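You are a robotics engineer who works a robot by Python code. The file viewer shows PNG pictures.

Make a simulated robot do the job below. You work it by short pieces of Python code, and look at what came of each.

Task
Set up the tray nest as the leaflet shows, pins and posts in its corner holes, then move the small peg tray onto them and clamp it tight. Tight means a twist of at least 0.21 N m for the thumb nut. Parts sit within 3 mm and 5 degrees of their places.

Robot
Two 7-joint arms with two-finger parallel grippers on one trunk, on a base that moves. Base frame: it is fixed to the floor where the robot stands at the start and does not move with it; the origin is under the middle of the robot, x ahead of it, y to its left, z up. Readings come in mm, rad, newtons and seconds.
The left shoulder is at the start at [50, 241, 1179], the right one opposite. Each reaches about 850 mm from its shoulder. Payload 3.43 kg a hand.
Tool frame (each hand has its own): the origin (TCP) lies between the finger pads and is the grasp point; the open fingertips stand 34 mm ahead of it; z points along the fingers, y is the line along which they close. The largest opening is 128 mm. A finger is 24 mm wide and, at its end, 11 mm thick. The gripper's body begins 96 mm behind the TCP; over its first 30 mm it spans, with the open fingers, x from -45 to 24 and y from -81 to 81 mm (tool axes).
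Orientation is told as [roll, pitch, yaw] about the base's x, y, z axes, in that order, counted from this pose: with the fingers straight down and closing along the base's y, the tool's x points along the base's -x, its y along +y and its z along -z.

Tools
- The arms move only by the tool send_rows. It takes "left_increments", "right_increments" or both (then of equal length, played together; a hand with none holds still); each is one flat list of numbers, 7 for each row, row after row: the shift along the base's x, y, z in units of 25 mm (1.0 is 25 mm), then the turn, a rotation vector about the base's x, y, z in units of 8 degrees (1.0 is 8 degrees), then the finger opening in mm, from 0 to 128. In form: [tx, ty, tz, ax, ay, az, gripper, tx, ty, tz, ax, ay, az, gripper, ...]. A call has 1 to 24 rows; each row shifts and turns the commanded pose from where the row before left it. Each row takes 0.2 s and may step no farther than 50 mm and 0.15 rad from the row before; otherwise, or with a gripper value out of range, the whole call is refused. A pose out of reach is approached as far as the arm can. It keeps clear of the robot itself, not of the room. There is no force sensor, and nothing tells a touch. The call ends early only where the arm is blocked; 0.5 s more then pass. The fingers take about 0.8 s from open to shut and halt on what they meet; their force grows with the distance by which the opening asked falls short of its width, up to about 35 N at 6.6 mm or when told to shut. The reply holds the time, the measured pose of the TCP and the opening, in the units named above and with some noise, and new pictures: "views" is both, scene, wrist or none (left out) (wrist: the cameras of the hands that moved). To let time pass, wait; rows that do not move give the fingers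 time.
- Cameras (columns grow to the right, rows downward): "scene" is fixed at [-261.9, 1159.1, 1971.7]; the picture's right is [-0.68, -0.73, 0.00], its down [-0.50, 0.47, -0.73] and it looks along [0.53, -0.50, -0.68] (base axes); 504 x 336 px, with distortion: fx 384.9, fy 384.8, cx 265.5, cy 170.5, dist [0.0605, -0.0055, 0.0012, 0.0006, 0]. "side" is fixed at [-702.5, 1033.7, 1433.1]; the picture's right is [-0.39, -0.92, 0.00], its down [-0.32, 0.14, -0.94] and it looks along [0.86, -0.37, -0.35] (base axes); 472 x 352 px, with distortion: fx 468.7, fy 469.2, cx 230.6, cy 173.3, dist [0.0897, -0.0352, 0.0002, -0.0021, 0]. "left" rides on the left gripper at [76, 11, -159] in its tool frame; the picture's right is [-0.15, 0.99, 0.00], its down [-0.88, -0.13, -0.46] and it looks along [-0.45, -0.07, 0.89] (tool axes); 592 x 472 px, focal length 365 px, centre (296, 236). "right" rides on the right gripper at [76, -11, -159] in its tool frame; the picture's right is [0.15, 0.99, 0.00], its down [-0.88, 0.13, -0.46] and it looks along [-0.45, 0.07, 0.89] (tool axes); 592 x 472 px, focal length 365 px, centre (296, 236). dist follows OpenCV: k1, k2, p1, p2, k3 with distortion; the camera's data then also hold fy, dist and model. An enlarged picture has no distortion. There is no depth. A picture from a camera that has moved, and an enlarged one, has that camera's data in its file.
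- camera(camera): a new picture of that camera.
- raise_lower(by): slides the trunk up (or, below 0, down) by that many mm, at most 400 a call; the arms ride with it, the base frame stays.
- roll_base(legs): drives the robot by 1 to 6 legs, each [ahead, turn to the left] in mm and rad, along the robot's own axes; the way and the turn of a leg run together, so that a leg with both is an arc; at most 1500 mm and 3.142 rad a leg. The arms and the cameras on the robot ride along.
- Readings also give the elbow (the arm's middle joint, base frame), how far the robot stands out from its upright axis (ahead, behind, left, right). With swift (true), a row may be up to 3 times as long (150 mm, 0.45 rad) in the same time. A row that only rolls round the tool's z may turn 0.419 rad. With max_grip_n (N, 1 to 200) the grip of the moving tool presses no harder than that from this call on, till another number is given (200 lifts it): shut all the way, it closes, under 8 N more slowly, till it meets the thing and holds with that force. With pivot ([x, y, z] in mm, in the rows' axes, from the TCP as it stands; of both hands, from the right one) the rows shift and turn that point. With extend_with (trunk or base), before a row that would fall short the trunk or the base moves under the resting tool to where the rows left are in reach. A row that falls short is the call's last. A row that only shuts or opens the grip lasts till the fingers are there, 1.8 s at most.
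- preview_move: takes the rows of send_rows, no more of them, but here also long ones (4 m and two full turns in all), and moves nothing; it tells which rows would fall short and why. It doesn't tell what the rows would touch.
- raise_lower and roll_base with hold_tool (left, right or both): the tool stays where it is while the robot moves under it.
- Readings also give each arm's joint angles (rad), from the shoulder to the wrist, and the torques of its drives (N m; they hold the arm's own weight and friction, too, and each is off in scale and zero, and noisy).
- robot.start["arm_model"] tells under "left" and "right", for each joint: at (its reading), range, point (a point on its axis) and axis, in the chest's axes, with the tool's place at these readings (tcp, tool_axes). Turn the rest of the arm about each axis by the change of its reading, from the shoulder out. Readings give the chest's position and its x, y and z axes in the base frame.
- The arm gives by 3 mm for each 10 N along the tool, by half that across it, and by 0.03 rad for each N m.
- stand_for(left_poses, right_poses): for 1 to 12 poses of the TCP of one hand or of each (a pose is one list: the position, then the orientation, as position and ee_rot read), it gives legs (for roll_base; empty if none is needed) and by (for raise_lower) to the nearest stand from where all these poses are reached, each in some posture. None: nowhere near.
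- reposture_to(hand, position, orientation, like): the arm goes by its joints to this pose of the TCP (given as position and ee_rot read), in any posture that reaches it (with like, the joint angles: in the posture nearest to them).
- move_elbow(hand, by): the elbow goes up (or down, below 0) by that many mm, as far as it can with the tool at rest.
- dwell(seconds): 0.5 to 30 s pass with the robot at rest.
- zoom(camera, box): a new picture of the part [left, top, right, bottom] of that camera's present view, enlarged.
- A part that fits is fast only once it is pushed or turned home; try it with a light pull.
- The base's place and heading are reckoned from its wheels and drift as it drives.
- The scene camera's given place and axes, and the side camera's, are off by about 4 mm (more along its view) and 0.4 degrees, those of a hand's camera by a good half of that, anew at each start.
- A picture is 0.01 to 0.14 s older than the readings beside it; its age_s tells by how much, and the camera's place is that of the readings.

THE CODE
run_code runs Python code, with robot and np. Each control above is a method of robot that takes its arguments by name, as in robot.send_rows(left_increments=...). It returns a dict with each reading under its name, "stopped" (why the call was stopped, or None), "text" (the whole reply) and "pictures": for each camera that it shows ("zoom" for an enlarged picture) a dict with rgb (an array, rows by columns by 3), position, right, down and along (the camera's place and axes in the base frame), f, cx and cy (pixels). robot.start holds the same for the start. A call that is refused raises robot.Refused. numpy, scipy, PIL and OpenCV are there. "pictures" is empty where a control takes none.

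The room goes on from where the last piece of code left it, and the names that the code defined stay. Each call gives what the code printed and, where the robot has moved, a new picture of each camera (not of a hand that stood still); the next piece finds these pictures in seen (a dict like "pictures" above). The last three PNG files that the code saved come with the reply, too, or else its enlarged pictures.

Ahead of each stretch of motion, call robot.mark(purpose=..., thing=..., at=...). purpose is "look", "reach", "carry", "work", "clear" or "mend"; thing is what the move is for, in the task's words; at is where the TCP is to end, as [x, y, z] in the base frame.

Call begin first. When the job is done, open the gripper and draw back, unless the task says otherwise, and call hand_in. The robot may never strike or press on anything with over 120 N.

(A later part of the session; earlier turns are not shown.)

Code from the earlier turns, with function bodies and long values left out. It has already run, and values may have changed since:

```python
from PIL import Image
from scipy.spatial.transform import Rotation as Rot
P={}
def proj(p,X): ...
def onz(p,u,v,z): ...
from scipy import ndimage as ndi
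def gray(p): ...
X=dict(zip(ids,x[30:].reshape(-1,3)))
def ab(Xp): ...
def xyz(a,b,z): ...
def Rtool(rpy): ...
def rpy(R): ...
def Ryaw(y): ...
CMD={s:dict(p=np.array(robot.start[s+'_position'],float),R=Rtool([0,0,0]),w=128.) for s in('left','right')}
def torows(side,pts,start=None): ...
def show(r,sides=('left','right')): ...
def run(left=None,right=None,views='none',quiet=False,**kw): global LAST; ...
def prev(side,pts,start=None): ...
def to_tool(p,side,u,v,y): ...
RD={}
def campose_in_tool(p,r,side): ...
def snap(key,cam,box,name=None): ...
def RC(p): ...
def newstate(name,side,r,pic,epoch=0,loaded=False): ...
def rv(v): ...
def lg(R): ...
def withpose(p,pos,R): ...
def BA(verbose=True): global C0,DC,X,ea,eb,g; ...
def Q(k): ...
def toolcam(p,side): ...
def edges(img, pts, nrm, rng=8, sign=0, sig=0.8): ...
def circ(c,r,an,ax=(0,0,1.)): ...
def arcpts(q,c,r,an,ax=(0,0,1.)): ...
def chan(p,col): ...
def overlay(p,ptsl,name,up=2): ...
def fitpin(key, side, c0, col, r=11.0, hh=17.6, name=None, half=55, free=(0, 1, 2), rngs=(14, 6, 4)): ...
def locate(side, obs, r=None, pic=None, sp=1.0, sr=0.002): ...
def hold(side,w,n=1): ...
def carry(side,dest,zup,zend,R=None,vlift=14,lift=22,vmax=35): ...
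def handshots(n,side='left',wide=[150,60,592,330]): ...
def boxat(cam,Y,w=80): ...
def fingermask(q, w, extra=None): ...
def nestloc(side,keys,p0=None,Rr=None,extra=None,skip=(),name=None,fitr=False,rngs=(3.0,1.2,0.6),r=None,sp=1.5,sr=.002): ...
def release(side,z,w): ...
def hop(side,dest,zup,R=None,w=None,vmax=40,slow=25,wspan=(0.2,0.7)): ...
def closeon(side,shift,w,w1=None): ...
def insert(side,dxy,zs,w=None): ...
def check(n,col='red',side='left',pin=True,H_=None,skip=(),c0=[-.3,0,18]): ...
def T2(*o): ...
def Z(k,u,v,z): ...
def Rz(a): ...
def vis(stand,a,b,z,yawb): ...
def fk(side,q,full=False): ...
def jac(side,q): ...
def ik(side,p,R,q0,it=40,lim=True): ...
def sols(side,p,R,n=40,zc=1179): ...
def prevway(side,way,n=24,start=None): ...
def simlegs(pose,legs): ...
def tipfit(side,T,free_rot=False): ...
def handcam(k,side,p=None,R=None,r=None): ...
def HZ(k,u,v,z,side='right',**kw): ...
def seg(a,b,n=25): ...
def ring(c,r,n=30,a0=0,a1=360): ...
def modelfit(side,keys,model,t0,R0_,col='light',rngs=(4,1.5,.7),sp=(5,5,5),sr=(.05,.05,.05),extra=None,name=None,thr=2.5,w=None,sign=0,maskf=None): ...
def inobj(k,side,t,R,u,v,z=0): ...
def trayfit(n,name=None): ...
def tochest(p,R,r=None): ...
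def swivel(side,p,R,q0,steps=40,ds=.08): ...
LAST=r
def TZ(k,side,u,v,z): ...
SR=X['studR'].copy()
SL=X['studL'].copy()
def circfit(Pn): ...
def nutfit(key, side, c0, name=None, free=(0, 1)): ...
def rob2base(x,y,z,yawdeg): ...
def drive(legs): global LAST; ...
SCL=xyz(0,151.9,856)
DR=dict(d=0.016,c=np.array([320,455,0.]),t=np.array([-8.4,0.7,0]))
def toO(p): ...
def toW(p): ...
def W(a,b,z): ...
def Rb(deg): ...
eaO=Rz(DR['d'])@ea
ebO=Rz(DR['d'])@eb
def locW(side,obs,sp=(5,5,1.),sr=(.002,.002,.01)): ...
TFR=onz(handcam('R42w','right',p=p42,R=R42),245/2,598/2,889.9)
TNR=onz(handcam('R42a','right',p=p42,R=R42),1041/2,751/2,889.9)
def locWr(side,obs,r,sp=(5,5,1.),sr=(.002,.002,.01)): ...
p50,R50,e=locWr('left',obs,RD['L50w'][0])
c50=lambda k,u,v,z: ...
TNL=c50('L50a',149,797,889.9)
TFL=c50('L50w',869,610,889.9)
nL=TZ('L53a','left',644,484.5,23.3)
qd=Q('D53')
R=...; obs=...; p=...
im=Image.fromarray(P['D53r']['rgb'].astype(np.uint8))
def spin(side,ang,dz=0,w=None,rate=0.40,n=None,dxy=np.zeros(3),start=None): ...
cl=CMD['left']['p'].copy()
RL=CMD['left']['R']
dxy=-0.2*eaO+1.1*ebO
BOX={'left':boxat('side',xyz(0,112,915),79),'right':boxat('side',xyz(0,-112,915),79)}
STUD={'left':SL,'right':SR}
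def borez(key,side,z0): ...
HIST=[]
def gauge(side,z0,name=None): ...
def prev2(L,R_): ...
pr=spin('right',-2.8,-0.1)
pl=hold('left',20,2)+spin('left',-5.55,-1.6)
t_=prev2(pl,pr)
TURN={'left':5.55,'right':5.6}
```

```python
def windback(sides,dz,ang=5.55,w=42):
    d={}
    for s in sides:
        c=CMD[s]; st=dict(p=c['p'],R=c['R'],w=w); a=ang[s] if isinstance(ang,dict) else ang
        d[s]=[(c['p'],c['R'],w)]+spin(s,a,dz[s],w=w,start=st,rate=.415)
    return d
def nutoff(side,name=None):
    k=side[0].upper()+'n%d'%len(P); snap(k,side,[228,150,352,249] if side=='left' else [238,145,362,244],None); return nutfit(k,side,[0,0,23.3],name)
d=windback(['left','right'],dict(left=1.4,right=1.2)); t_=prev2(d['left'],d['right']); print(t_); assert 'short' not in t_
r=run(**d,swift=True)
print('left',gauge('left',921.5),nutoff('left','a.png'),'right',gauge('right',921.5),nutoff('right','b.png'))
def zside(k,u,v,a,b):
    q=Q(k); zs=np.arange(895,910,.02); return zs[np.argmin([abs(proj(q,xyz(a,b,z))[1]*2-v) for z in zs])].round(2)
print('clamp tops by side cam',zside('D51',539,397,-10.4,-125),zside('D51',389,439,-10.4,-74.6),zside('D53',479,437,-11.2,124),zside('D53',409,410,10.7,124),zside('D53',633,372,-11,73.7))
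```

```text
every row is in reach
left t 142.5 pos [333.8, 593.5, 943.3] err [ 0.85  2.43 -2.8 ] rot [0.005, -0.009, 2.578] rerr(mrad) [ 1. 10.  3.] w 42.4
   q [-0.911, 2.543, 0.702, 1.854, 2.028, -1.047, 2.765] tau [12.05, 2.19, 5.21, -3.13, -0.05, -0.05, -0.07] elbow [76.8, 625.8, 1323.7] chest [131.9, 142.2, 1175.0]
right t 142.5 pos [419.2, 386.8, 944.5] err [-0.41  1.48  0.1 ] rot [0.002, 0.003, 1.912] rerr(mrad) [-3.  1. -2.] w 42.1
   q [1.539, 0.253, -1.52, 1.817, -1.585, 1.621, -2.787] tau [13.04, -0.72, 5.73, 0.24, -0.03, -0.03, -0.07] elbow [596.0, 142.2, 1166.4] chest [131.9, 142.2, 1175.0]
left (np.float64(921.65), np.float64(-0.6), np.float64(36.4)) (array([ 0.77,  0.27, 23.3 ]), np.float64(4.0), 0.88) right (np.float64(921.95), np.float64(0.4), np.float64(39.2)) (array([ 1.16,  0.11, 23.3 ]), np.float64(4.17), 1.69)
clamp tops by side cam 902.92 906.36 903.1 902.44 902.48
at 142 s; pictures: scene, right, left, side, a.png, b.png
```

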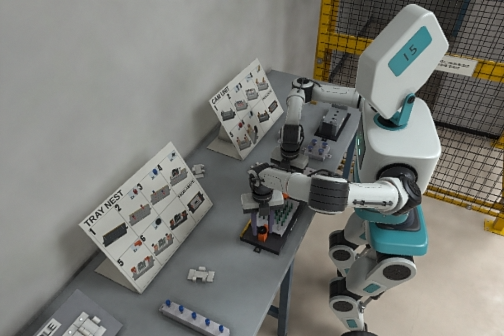

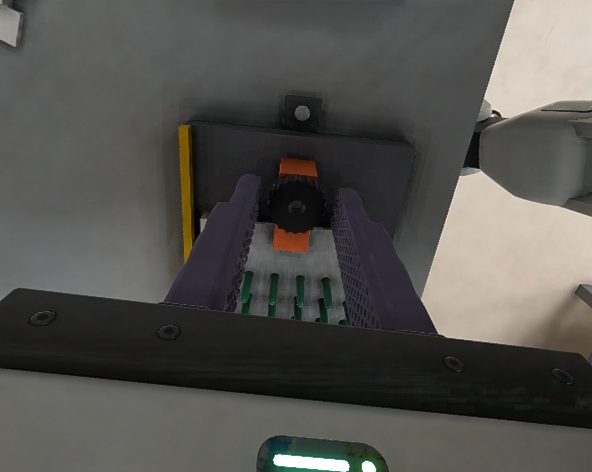

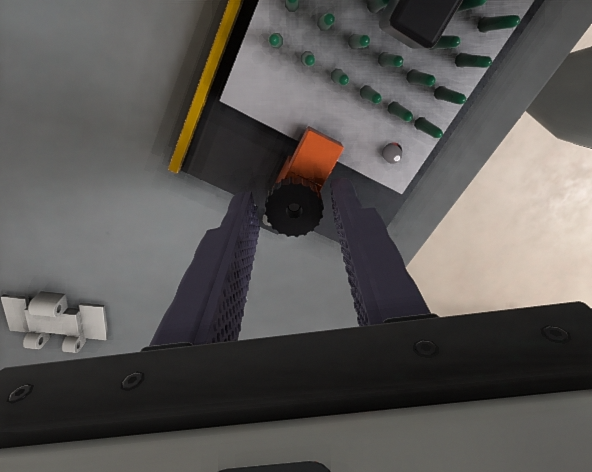

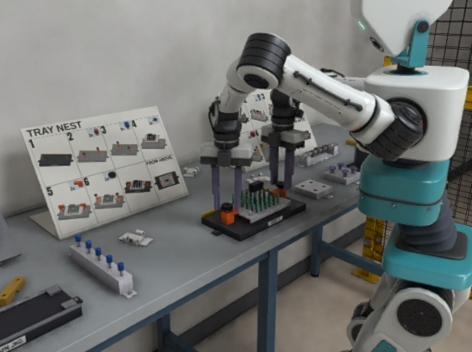

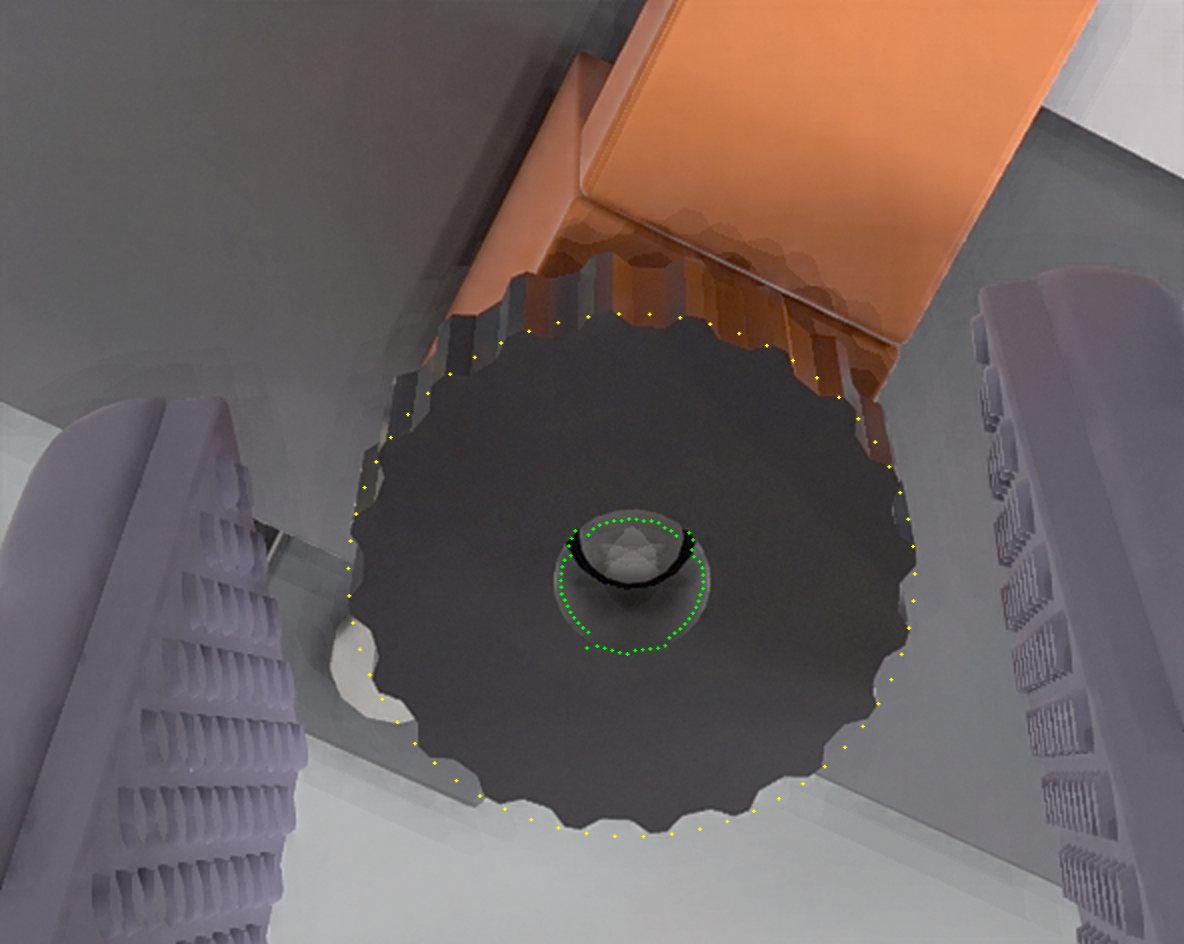

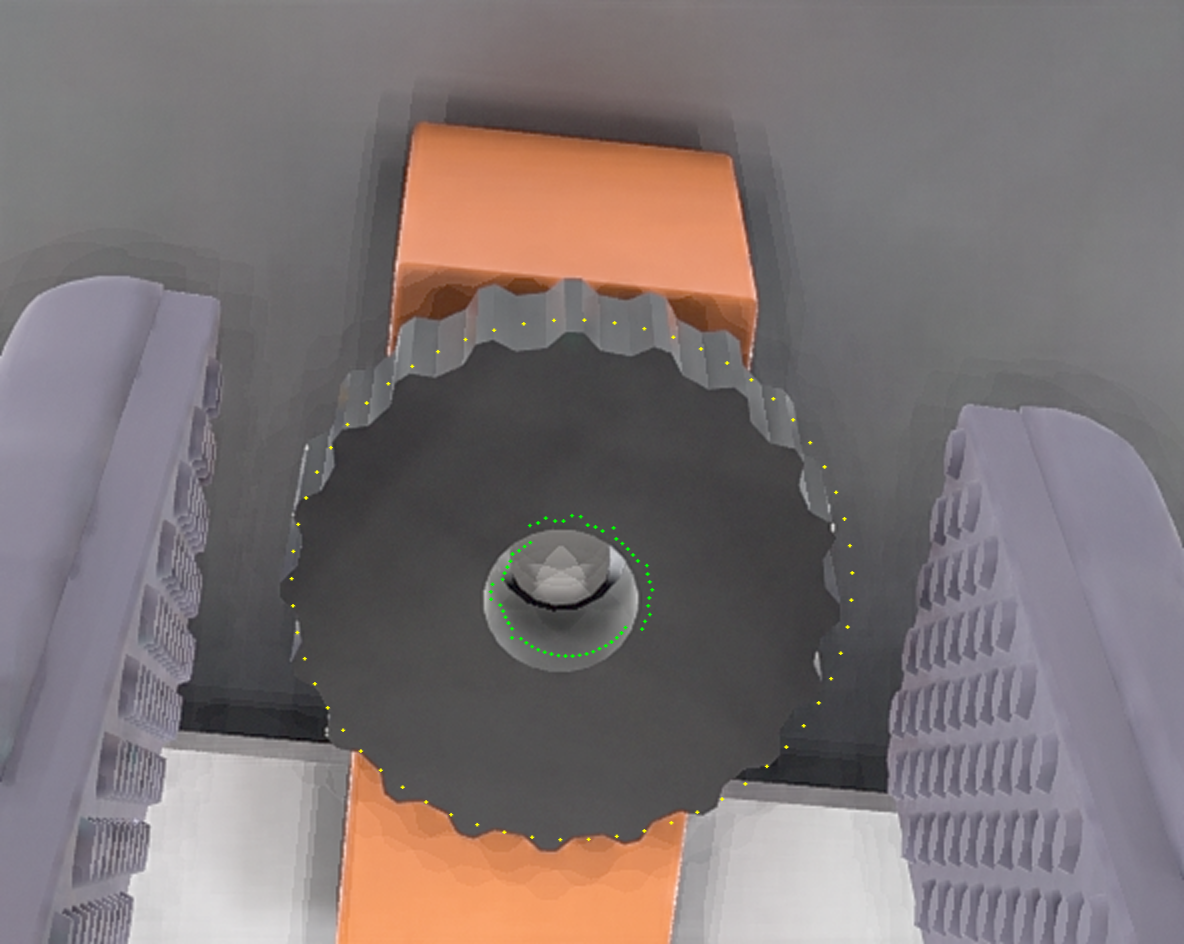

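```python
import inspect
print(gauge('left',921.6,'a.png'), gauge('right',921.9,'b.png'))
snap('S100','scene',boxat('scene',xyz(0,0,900),130),'c.png')
print(LAST.keys())
```

```text
(np.float64(921.65), np.float64(-0.2), np.float64(36.5)) (np.float64(921.95), np.float64(0.6), np.float64(39.2))
dict_keys(['stopped', 'text', 't', 'left_position', 'left_ee_rot', 'left_width', 'left_joint angles', 'left_joint torques', 'left_elbow', 'right_position', 'right_ee_rot', 'right_width', 'right_joint angles', 'right_joint torques', 'right_elbow', "left joints allow a turn about the tool's z of", "right joints allow a turn about the tool's z of", 'trunk travel left (down, up)', 'robot x, y, heading', 'stands out', 'chest position', 'chest axes', 'pictures'])
at 142 s; pictures: a.png, b.png, c.png
```

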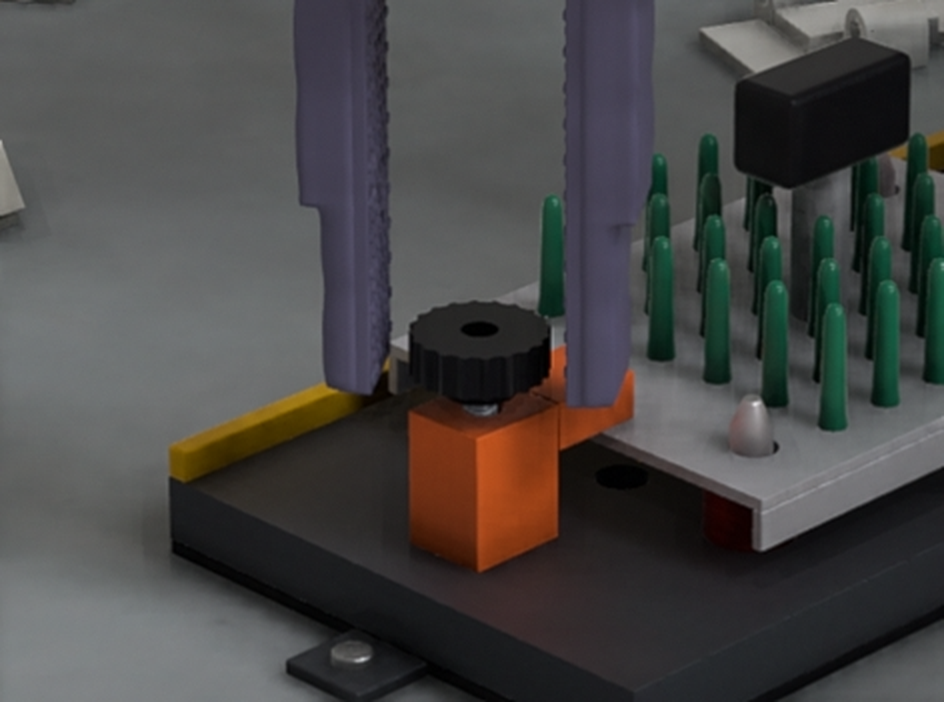

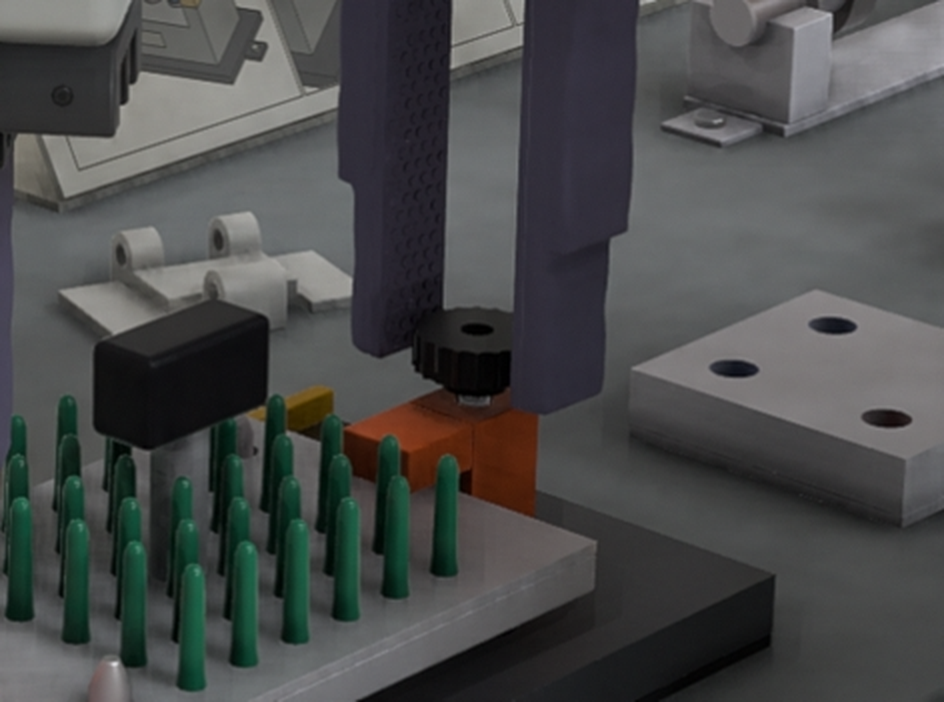

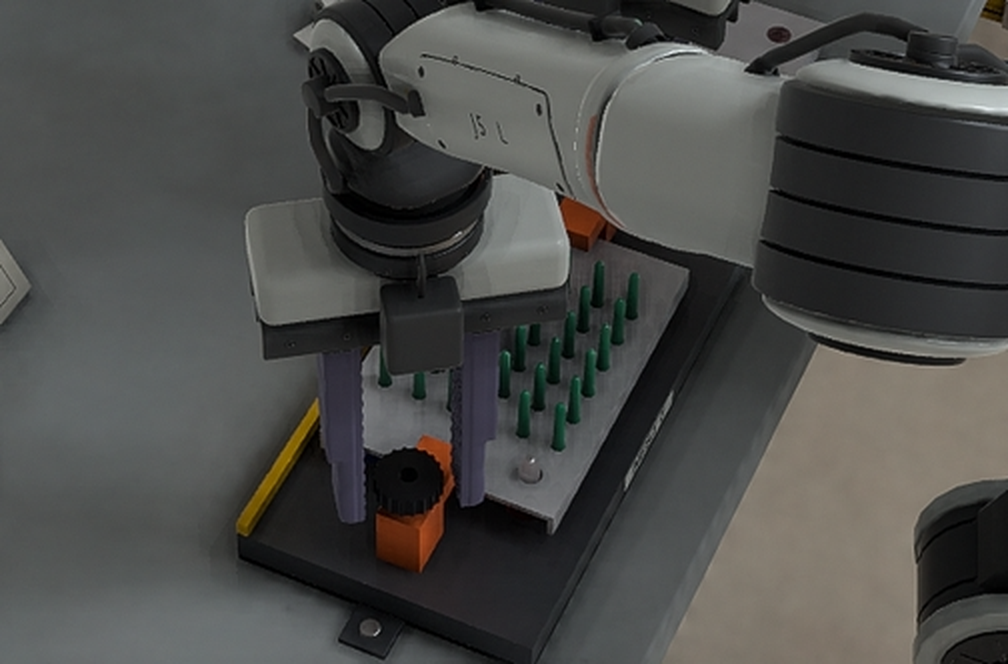

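```python
def stroke(sides,ang,w=20,dzs=None):
    d={}
    for s in sides:
        a=ang[s] if isinstance(ang,dict) else ang
        c=CMD[s]; st=dict(p=c['p'],R=c['R'],w=w)
        dz=-a/(2*np.pi)*1.25 if dzs is None else dzs[s]
        d[s]=[(c['p'],c['R'],w)]+spin(s,-a,dz,w=w,start=st,rate=.415)
    return d
d=stroke(['left','right'],5.55)
t=prev2(d['left'],d['right']); print(t); 
print(LAST["left joints allow a turn about the tool's z of"],LAST["right joints allow a turn about the tool's z of"])
print(len(d['left']))
```

```text
every row is in reach
[5.76, -0.175] [5.76, -0.175]
16
at 142 s; pictures: scene, side
```

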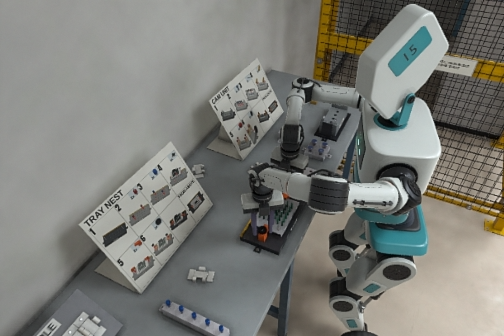

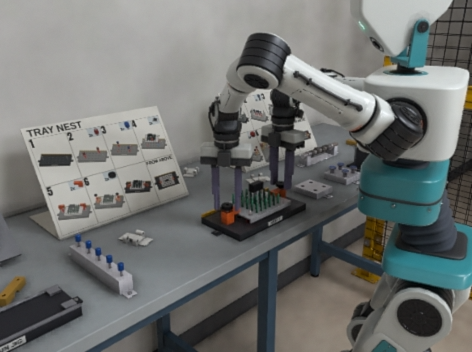

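```python
robot.mark(purpose='work',thing='thumb nuts',at=[float(x) for x in d['left'][-1][0]])
r=run(**d,swift=True,max_grip_n=15)
TURN['left']+=5.55; TURN['right']+=5.55
print(gauge('left',920.6,'a.png'), gauge('right',920.9,'b.png'))
```

```text
left t 147.1 pos [333.9, 593.5, 943.8] err [ 0.95  2.43 -1.2 ] rot [0.006, -0.007, -2.983] rerr(mrad) [-7.  6. -8.] w 30.4
   q [-1.096, 2.405, 0.974, 1.855, 1.854, -1.237, -2.721] tau [12.59, 1.46, 5.95, -3.98, -0.81, -0.48, -0.12] elbow [55.7, 649.2, 1270.2] chest [132.4, 141.7, 1172.9]
right t 147.1 pos [418.2, 386.7, 942.7] err [-1.41  1.38 -0.6 ] rot [-0.002, -0.002, 2.645] rerr(mrad) [ 3.  1. -2.] w 29.5
   q [1.491, 0.253, -1.47, 1.824, -1.627, 1.667, 2.765] tau [13.19, -1.4, 5.68, 0.46, 0.23, 0.19, -0.12] elbow [594.0, 141.6, 1150.7] chest [132.4, 141.7, 1172.9]
(np.float64(920.6), np.float64(-1.2), np.float64(33.2)) (np.float64(920.85), np.float64(0.2), np.float64(42.5))
at 147 s; pictures: scene, right, left, side, a.png, b.png
```

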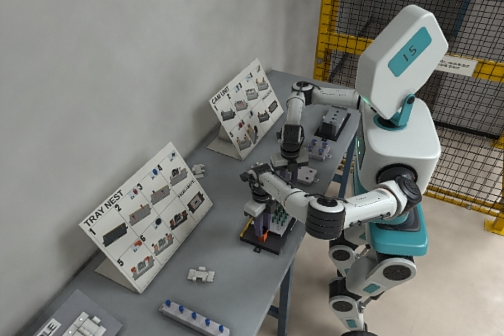

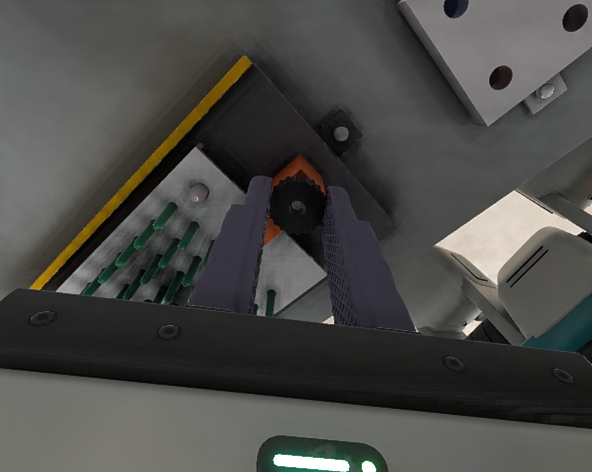

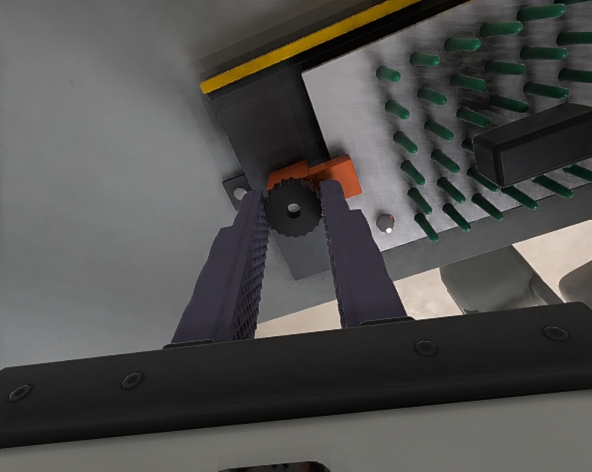

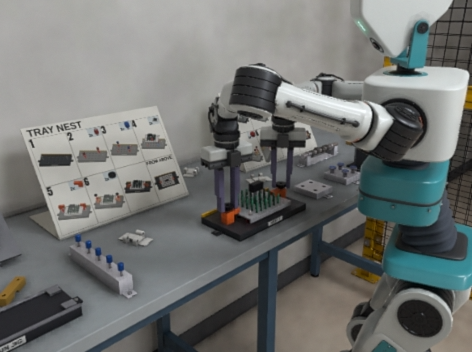

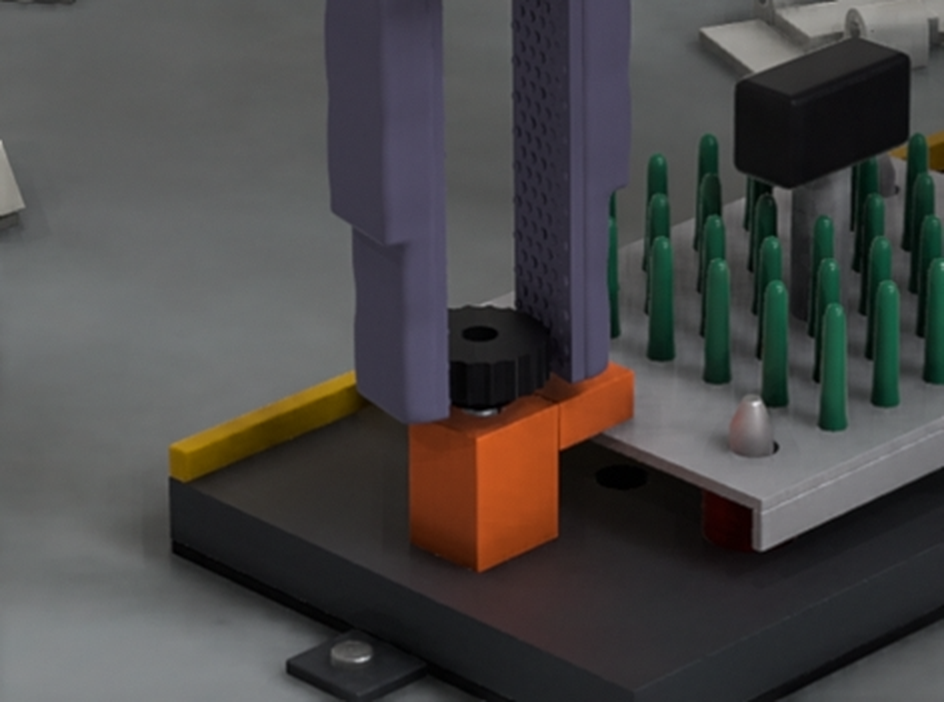

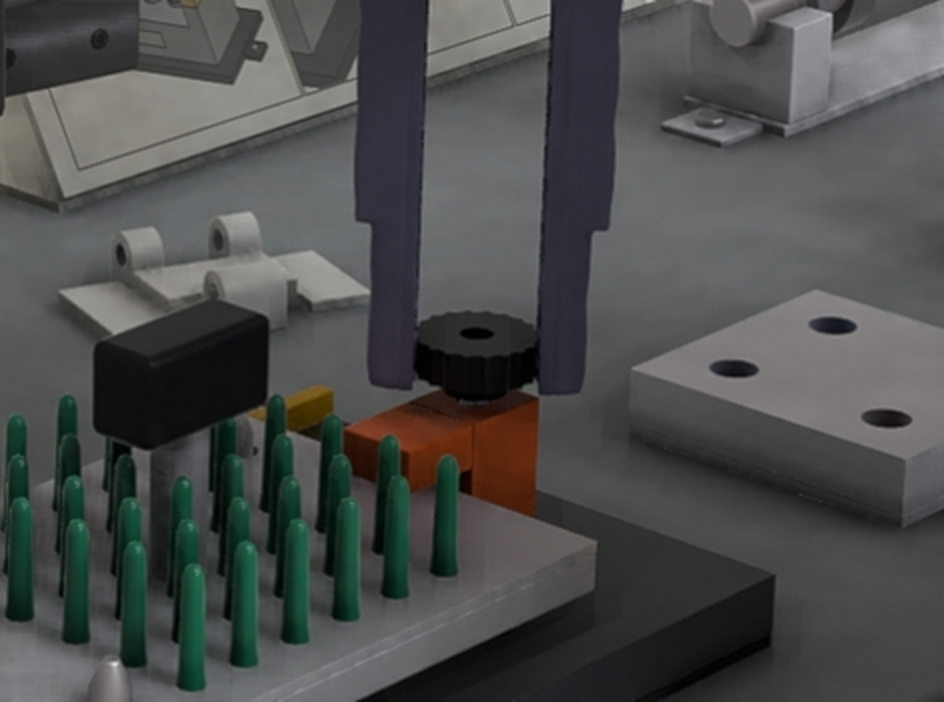

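```python
d=windback(['left','right'],dict(left=0,right=0))
t=prev2(d['left'],d['right']); print(t); assert 'short' not in t
robot.mark(purpose='work',thing='thumb nuts',at=[float(x) for x in d['left'][-1][0]])
r=run(**d,swift=True)
assert not r['stopped']
print(gauge('left',920.6), gauge('right',920.9))
d=stroke(['left','right'],5.55)
t=prev2(d['left'],d['right']); print(t); assert 'short' not in t
robot.mark(purpose='work',thing='thumb nuts',at=[float(x) for x in d['left'][-1][0]])
r=run(**d,swift=True,max_grip_n=15)
TURN['left']+=5.55; TURN['right']+=5.55
print(gauge('left',919.5,'a.png'), gauge('right',919.8,'b.png'))
```

```text
every row is in reach
left t 151.1 pos [334.6, 592.8, 943.6] err [ 1.65  1.73 -1.4 ] rot [0.005, -0.007, 2.574] rerr(mrad) [-0.  9. -1.] w 42.3
   q [-0.913, 2.541, 0.707, 1.854, 2.026, -1.052, 2.763] tau [11.76, 1.79, 4.73, -2.65, 0.12, -0.02, 0.04] elbow [71.3, 625.4, 1320.2] chest [131.0, 142.8, 1173.2]
right t 151.1 pos [418.5, 384.9, 943.6] err [-1.11 -0.42  0.3 ] rot [0.006, 0.002, 1.913] rerr(mrad) [-4.  5. -1.] w 41.7
   q [1.538, 0.257, -1.522, 1.82, -1.587, 1.616, -2.787] tau [13.59, -0.8, 6.25, 0.17, 0.04, 0.0, -0.07] elbow [595.0, 141.7, 1166.1] chest [131.0, 142.8, 1173.2]
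(np.float64(920.6), np.float64(-0.6), np.float64(36.9)) (np.float64(920.85), np.float64(0.6), np.float64(38.1))
every row is in reach
left t 155.6 pos [334.1, 593.2, 941.9] err [ 1.15  2.13 -1.99] rot [0.004, -0.004, -2.978] rerr(mrad) [-5.  3. -3.] w 29.5
   q [-1.107, 2.402, 0.984, 1.857, 1.843, -1.239, -2.71] tau [10.43, 1.79, 4.05, -2.66, -0.32, -0.61, -0.13] elbow [53.4, 649.7, 1272.5] chest [131.2, 142.3, 1173.0]
right t 155.6 pos [420.5, 384.8, 942.5] err [ 0.89 -0.52  0.31] rot [0.002, 0.004, 2.642] rerr(mrad) [-4. -3. -5.] w 29.0
   q [1.487, 0.25, -1.473, 1.82, -1.63, 1.67, 2.766] tau [12.6, -1.33, 6.77, 1.27, 0.17, -0.67, -0.11] elbow [595.7, 144.7, 1151.1] chest [131.2, 142.3, 1173.0]
(np.float64(919.6), np.float64(-1.2), np.float64(33.6)) (np.float64(919.75), np.float64(0.4), np.float64(40.7))
at 156 s; pictures: scene, side, a.png, b.png
```

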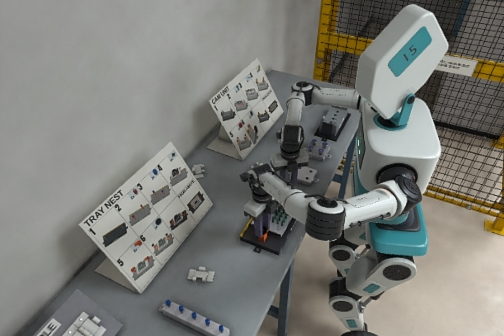

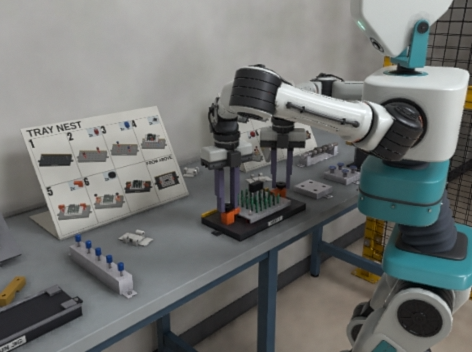

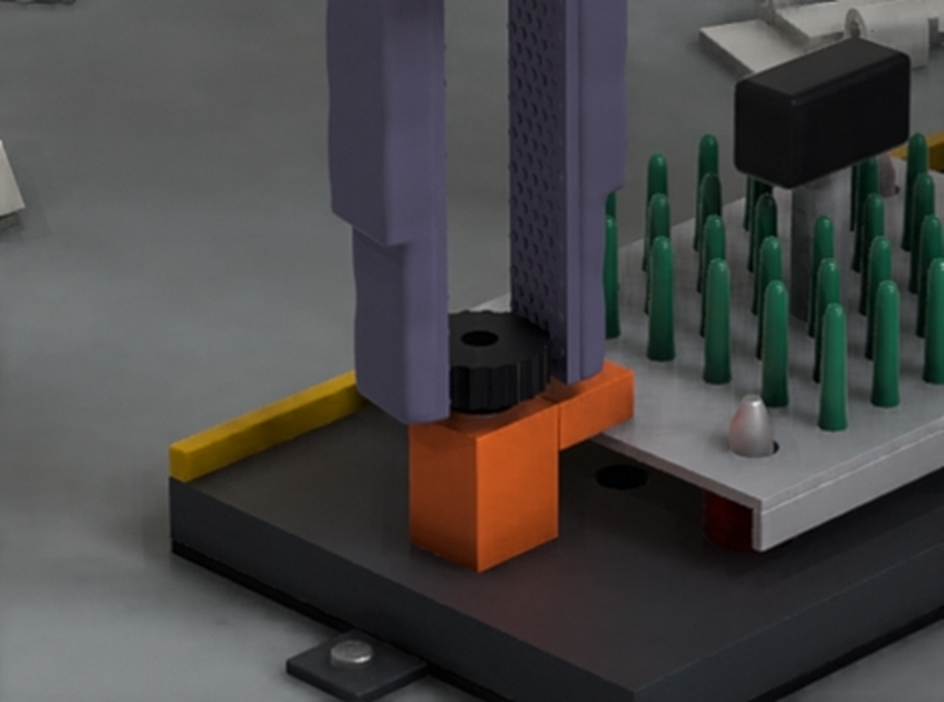

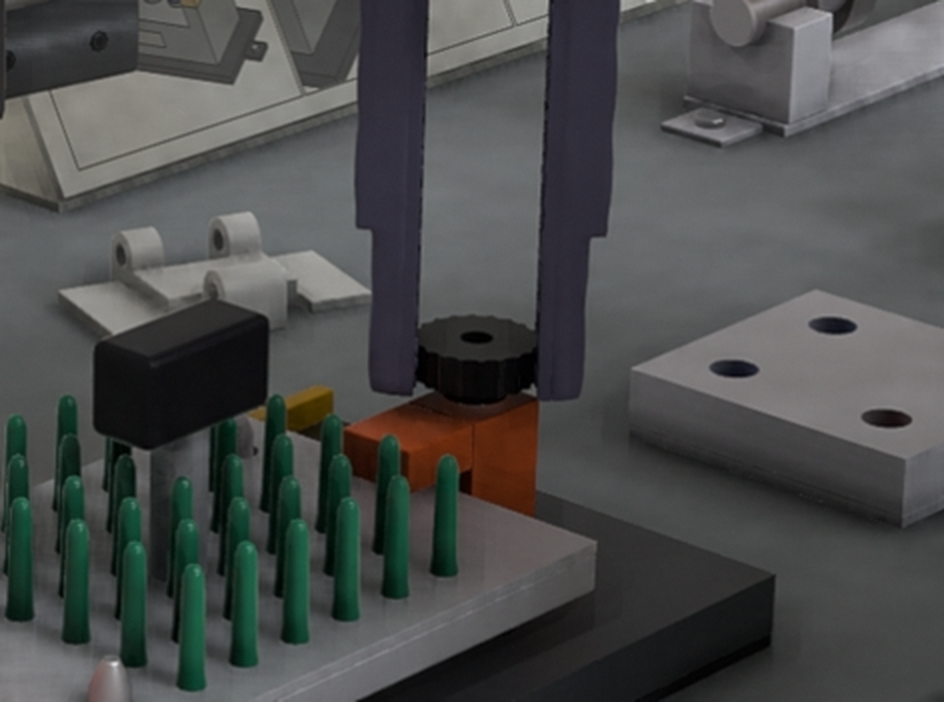

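```python
d=windback(['left','right'],dict(left=0,right=0))
t=prev2(d['left'],d['right']); print(t); assert 'short' not in t
robot.mark(purpose='work',thing='thumb nuts',at=[float(x) for x in d['left'][-1][0]])
r=run(**d,swift=True)
assert not r['stopped']
print(gauge('left',919.6), gauge('right',919.8))
d=stroke(['left','right'],5.55)
t=prev2(d['left'],d['right']); print(t); assert 'short' not in t
robot.mark(purpose='work',thing='thumb nuts',at=[float(x) for x in d['left'][-1][0]])
r=run(**d,swift=True,max_grip_n=15)
TURN['left']+=5.55; TURN['right']+=5.55
print(gauge('left',918.5,'a.png'), gauge('right',918.7,'b.png'))
```

```text
every row is in reach
left t 159.8 pos [332.9, 593.6, 942.5] err [-0.05  2.53 -1.39] rot [-0.001, -0.007, 2.578] rerr(mrad) [5. 5. 3.] w 42.4
   q [-0.922, 2.534, 0.712, 1.861, 2.007, -1.049, 2.779] tau [11.94, 2.58, 4.97, -2.51, 0.0, 0.0, -0.09] elbow [74.2, 626.5, 1322.0] chest [132.4, 142.5, 1175.0]
right t 159.8 pos [418.4, 385.6, 941.8] err [-1.21  0.28 -0.39] rot [0.006, 0.001, 1.91] rerr(mrad) [-3.  5. -4.] w 41.9
   q [1.538, 0.253, -1.527, 1.817, -1.588, 1.613, -2.789] tau [13.46, -0.97, 6.48, 0.37, 0.09, 0.02, -0.1] elbow [598.6, 142.4, 1168.5] chest [132.4, 142.5, 1175.0]
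(np.float64(919.55), np.float64(-0.2), np.float64(36.2)) (np.float64(919.75), np.float64(0.4), np.float64(38.6))
every row is in reach
left t 164.3 pos [333.1, 592.6, 941.6] err [ 0.15  1.53 -1.19] rot [0.003, -0.006, -2.977] rerr(mrad) [-4.  5. -2.] w 29.1
   q [-1.107, 2.407, 0.979, 1.857, 1.843, -1.236, -2.707] tau [12.25, 2.12, 5.66, -2.36, -0.48, -0.01, 0.0] elbow [55.1, 651.0, 1273.5] chest [131.6, 143.5, 1174.0]
right t 164.3 pos [417.9, 386.8, 940.4] err [-1.71  1.48 -0.69] rot [0.003, -0.001, 2.64] rerr(mrad) [-2.  2. -7.] w 29.4
   q [1.487, 0.253, -1.477, 1.82, -1.627, 1.662, 2.766] tau [11.44, 0.14, 4.88, 0.76, 0.18, 0.36, -0.07] elbow [593.8, 141.4, 1150.8] chest [131.6, 143.5, 1174.0]
(np.float64(918.35), np.float64(-1.2), np.float64(37.2)) (np.float64(918.7), np.float64(0.4), np.float64(40.9))
at 164 s; pictures: scene, side, a.png, b.png
```

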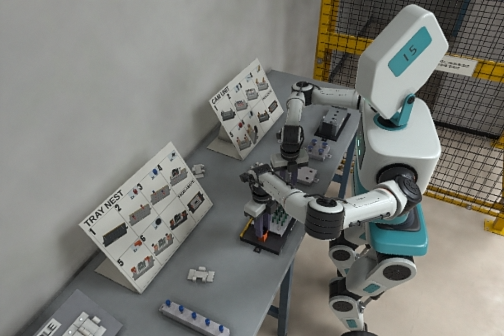

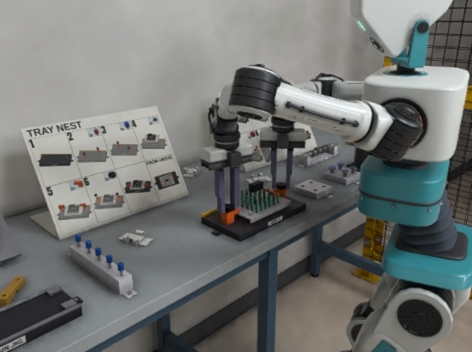

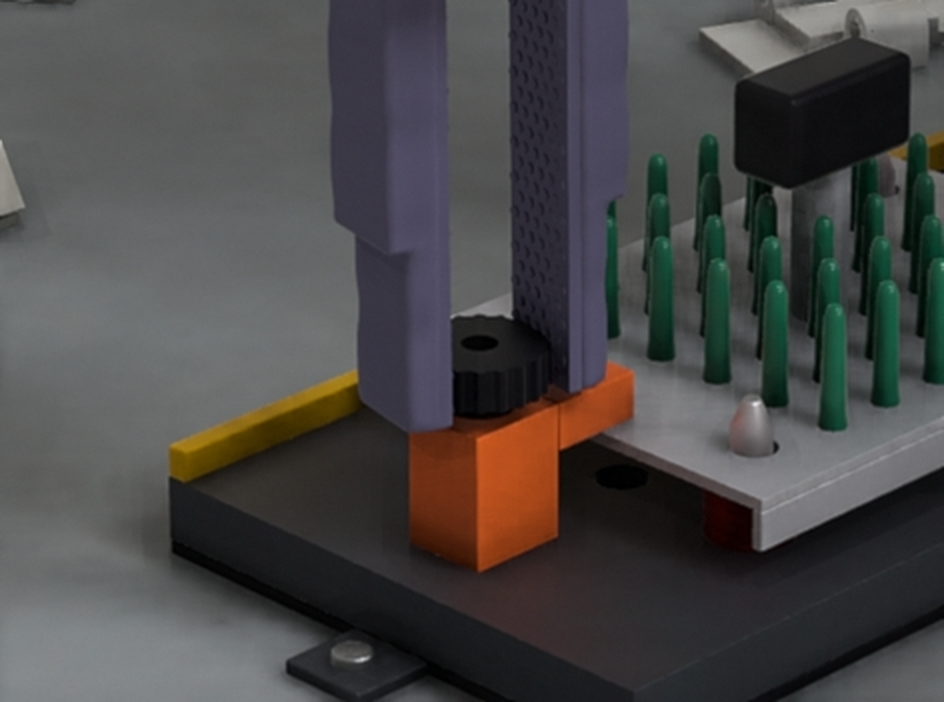

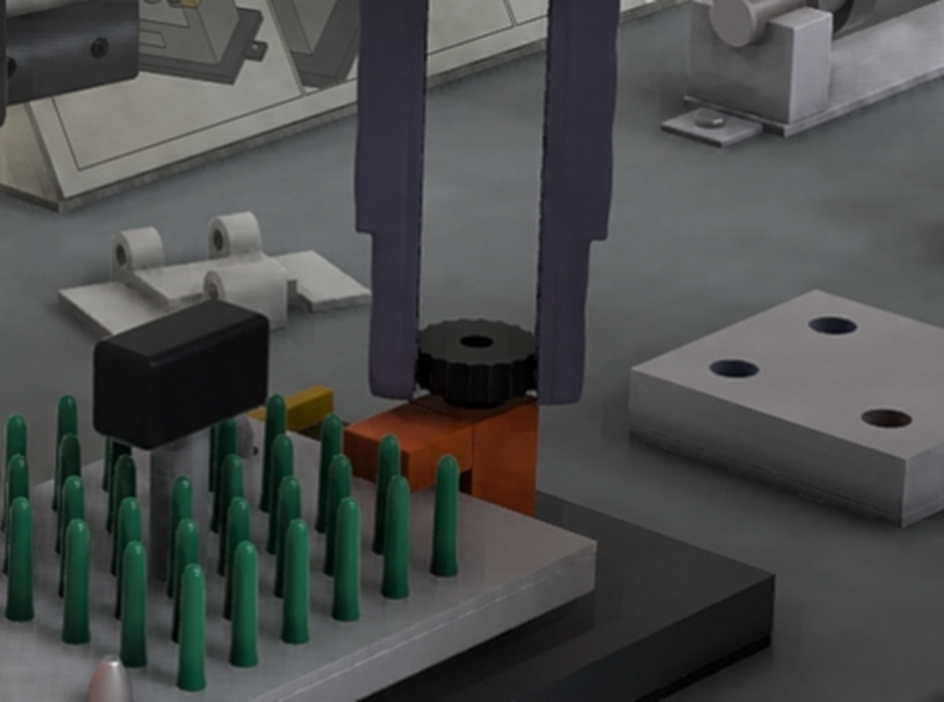

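```python
d=windback(['left','right'],dict(left=0,right=0))
t=prev2(d['left'],d['right']); print(t); assert 'short' not in t
robot.mark(purpose='work',thing='thumb nuts',at=[float(x) for x in d['left'][-1][0]])
r=run(**d,swift=True)
assert not r['stopped']
print(gauge('left',918.4), gauge('right',918.7))
Z7=dict(left=-0.04,right=-0.09); SG=dict(left=-1,right=1)
def tq(r,s): return SG[s]*(r[s+'_joint torques'][6]-Z7[s])
def lag(r,s): return Rot.from_matrix(Rtool(r[s+'_ee_rot'])@CMD[s]['R'].T).as_rotvec()[2]*1000
def avg(n=6,sides=('left','right')):
    rs=[robot.camera(camera='side') for _ in range(n)]
    if 'left_joint torques' not in rs[0]: return None
    return {s:(round(np.mean([tq(x,s) for x in rs]),3),round(np.mean([lag(x,s) for x in rs]),1),round(np.mean([x[s+'_width'] for x in rs]),1)) for s in sides}
print('open',avg())
USED=dict(left=0,right=0)
def step(sides,a,first=False,n=None,w=20,**kw):
    d={}
    for s in sides:
        c=CMD[s]; st=dict(p=c['p'],R=c['R'],w=w); aa=a[s] if isinstance(a,dict) else a
        d[s]=([(c['p'],c['R'],w)] if first else [])+spin(s,-aa,-aa/(2*np.pi)*1.25,w=w,start=st,n=n or int(np.ceil(aa/0.4)))
    t=prev2(d['left'],d['right']) if len(sides)==2 else prev(sides[0],d[sides[0]])
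    assert 'short' not in str(t),t
    r=run(**d,swift=True,quiet=True,**kw)
    for s in sides:
        aa=a[s] if isinstance(a,dict) else a; USED[s]+=aa; TURN[s]+=aa
    print('t',r['t'],{s:(round(USED[s],2),round(tq(r,s),2),round(lag(r,s),1),r[s+'_width']) for s in ('left','right')},r['stopped'])
    return r
robot.mark(purpose='work',thing='thumb nuts',at=[float(x) for x in CMD['left']['p']-[0,0,1]])
for i in range(7):
    r=step(['left','right'],0.79,first=(i==0),max_grip_n=15)
    A=avg(4); print('   ',A)
    v=[A[s][0] for s in A] if A else [tq(r,s) for s in ('left','right')]
    if r['stopped'] or max(v)>0.15: break
print(gauge('left',917.8,'a.png'), gauge('right',918.0,'b.png'))
```

```text
every row is in reach
left t 168.4 pos [333.1, 594.4, 940.6] err [ 0.15  3.33 -2.19] rot [0.001, -0.008, 2.58] rerr(mrad) [3. 7. 5.] w 42.3
   q [-0.932, 2.527, 0.728, 1.855, 2.0, -1.063, 2.777] tau [12.04, 2.9, 4.66, -2.68, -0.02, 0.07, -0.06] elbow [72.2, 629.1, 1318.3] chest [131.9, 143.5, 1174.2]
right t 168.4 pos [419.7, 386.1, 940.9] err [ 0.09  0.78 -0.19] rot [0.006, -0.002, 1.91] rerr(mrad) [-0.  6. -4.] w 42.2
   q [1.538, 0.258, -1.531, 1.819, -1.587, 1.606, -2.787] tau [13.11, -1.06, 5.77, 0.17, -0.07, -0.06, -0.12] elbow [596.5, 142.6, 1165.7] chest [131.9, 143.5, 1174.2]
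(np.float64(918.35), np.float64(-0.0), np.float64(35.9)) (np.float64(918.7), np.float64(0.6), np.float64(38.4))
open None
t 170.6 {'left': (0.79, 0.1, np.float64(-7.6), 29.5), 'right': (0.79, -0.03, np.float64(-5.8), 29.4)} None
    None
t 171.4 {'left': (1.58, 0.07, np.float64(-3.6), 29.5), 'right': (1.58, 0.03, np.float64(-2.8), 29.4)} None
    None
t 172.2 {'left': (2.37, -0.01, np.float64(-4.7), 29.5), 'right': (2.37, 0.07, np.float64(-5.8), 29.4)} None
    None
t 173.1 {'left': (3.16, 0.31, np.float64(3.4), 29.5), 'right': (3.16, -0.08, np.float64(-3.8), 29.4)} None
    None
(np.float64(917.75), np.float64(-0.4), np.float64(34.1)) (np.float64(918.0), np.float64(0.6), np.float64(30.7))
at 173 s; pictures: scene, right, left, side, a.png, b.png
```

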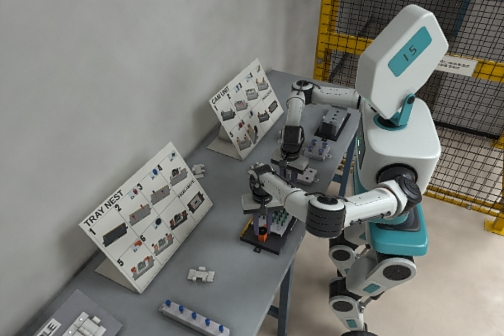

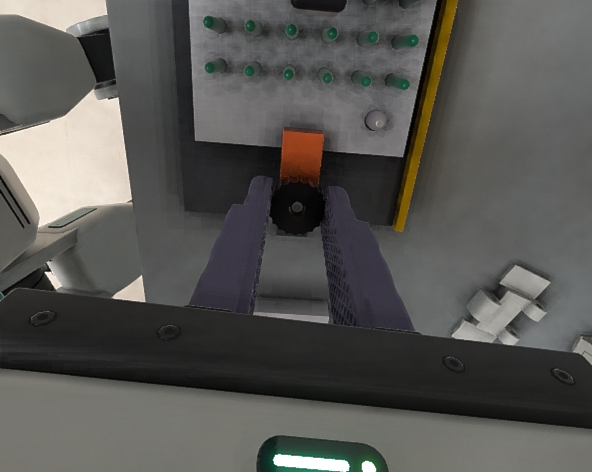

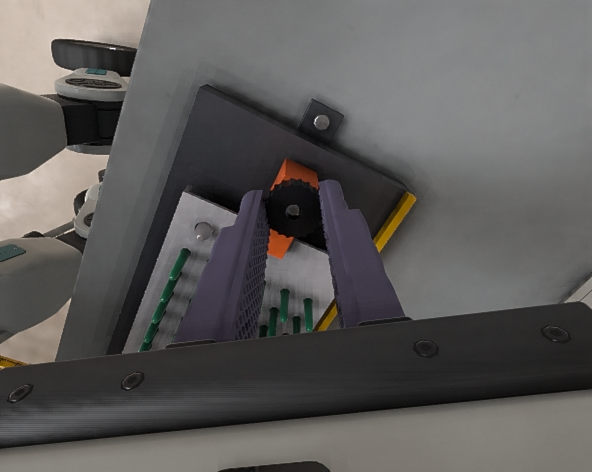

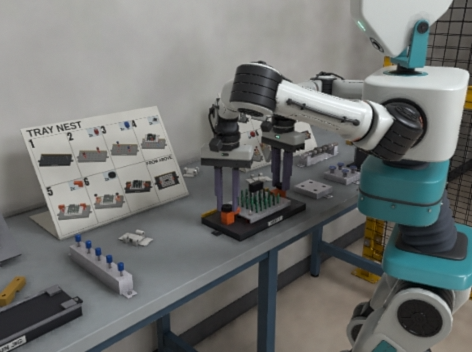

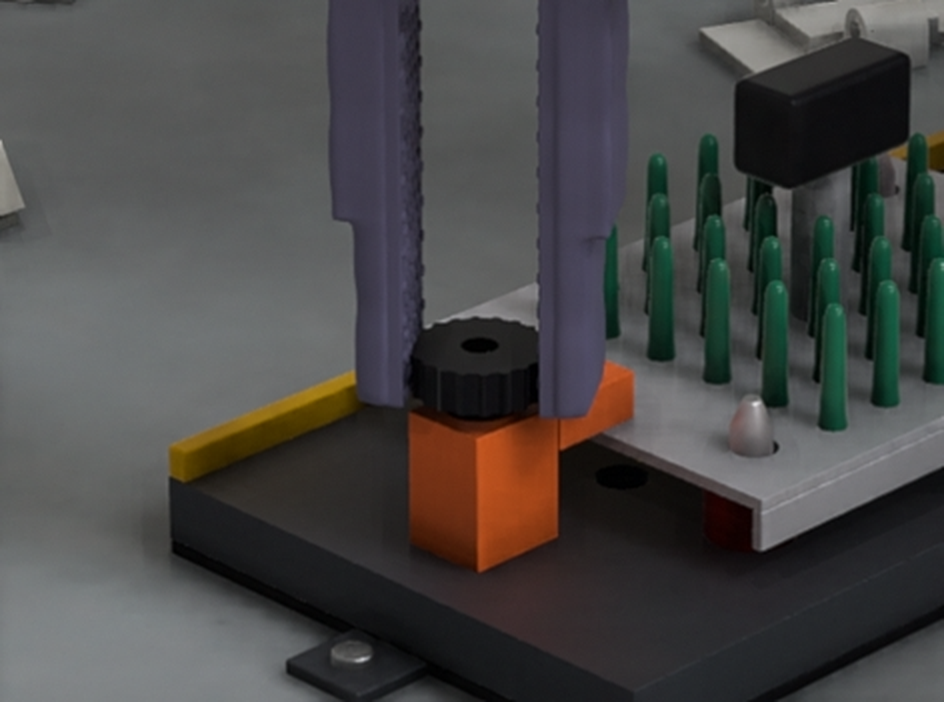

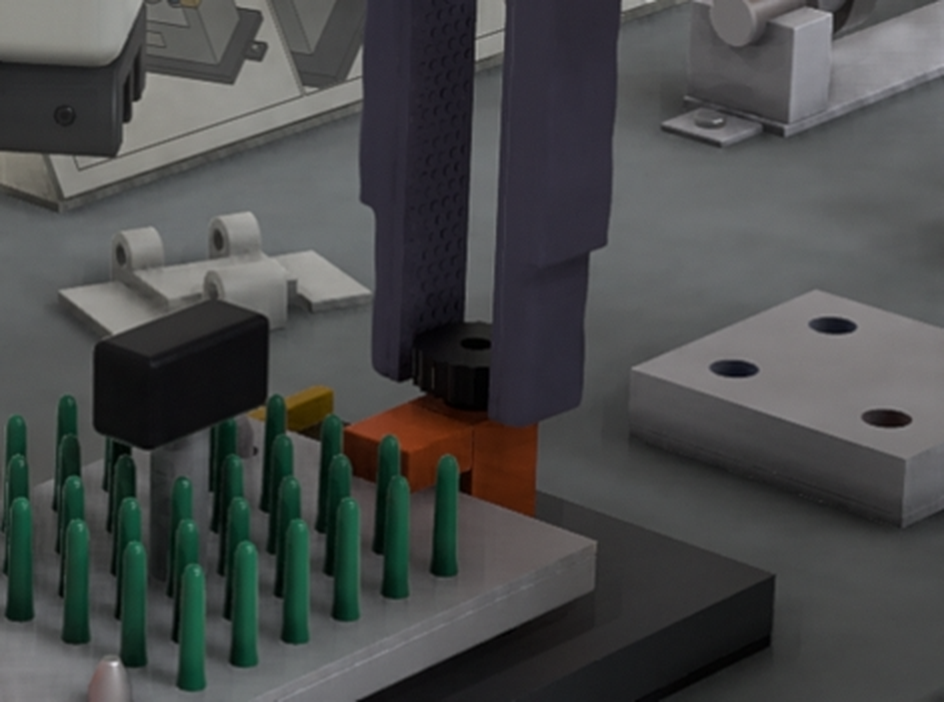

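```python
def avg(n=4,sides=('left','right')):
    global LAST
    rs=[robot.dwell(seconds=0.5) for _ in range(n)]; LAST=rs[-1]
    return {s:([round(tq(x,s),2) for x in rs],round(float(np.mean([tq(x,s) for x in rs])),3),round(float(np.mean([lag(x,s) for x in rs])),1),round(float(np.mean([x[s+'_width'] for x in rs])),1)) for s in sides}
print(avg(3))
snap('LN1','left',[225,150,365,262],'a.png'); snap('RN1','right',[228,120,378,240],'b.png')
```

```text
{'left': ([0.21, 0.17, 0.11], 0.163, -0.6, 29.4), 'right': ([-0.1, -0.07, -0.01], -0.06, -2.4, 29.4)}
at 175 s; pictures: scene, side, a.png, b.png
```

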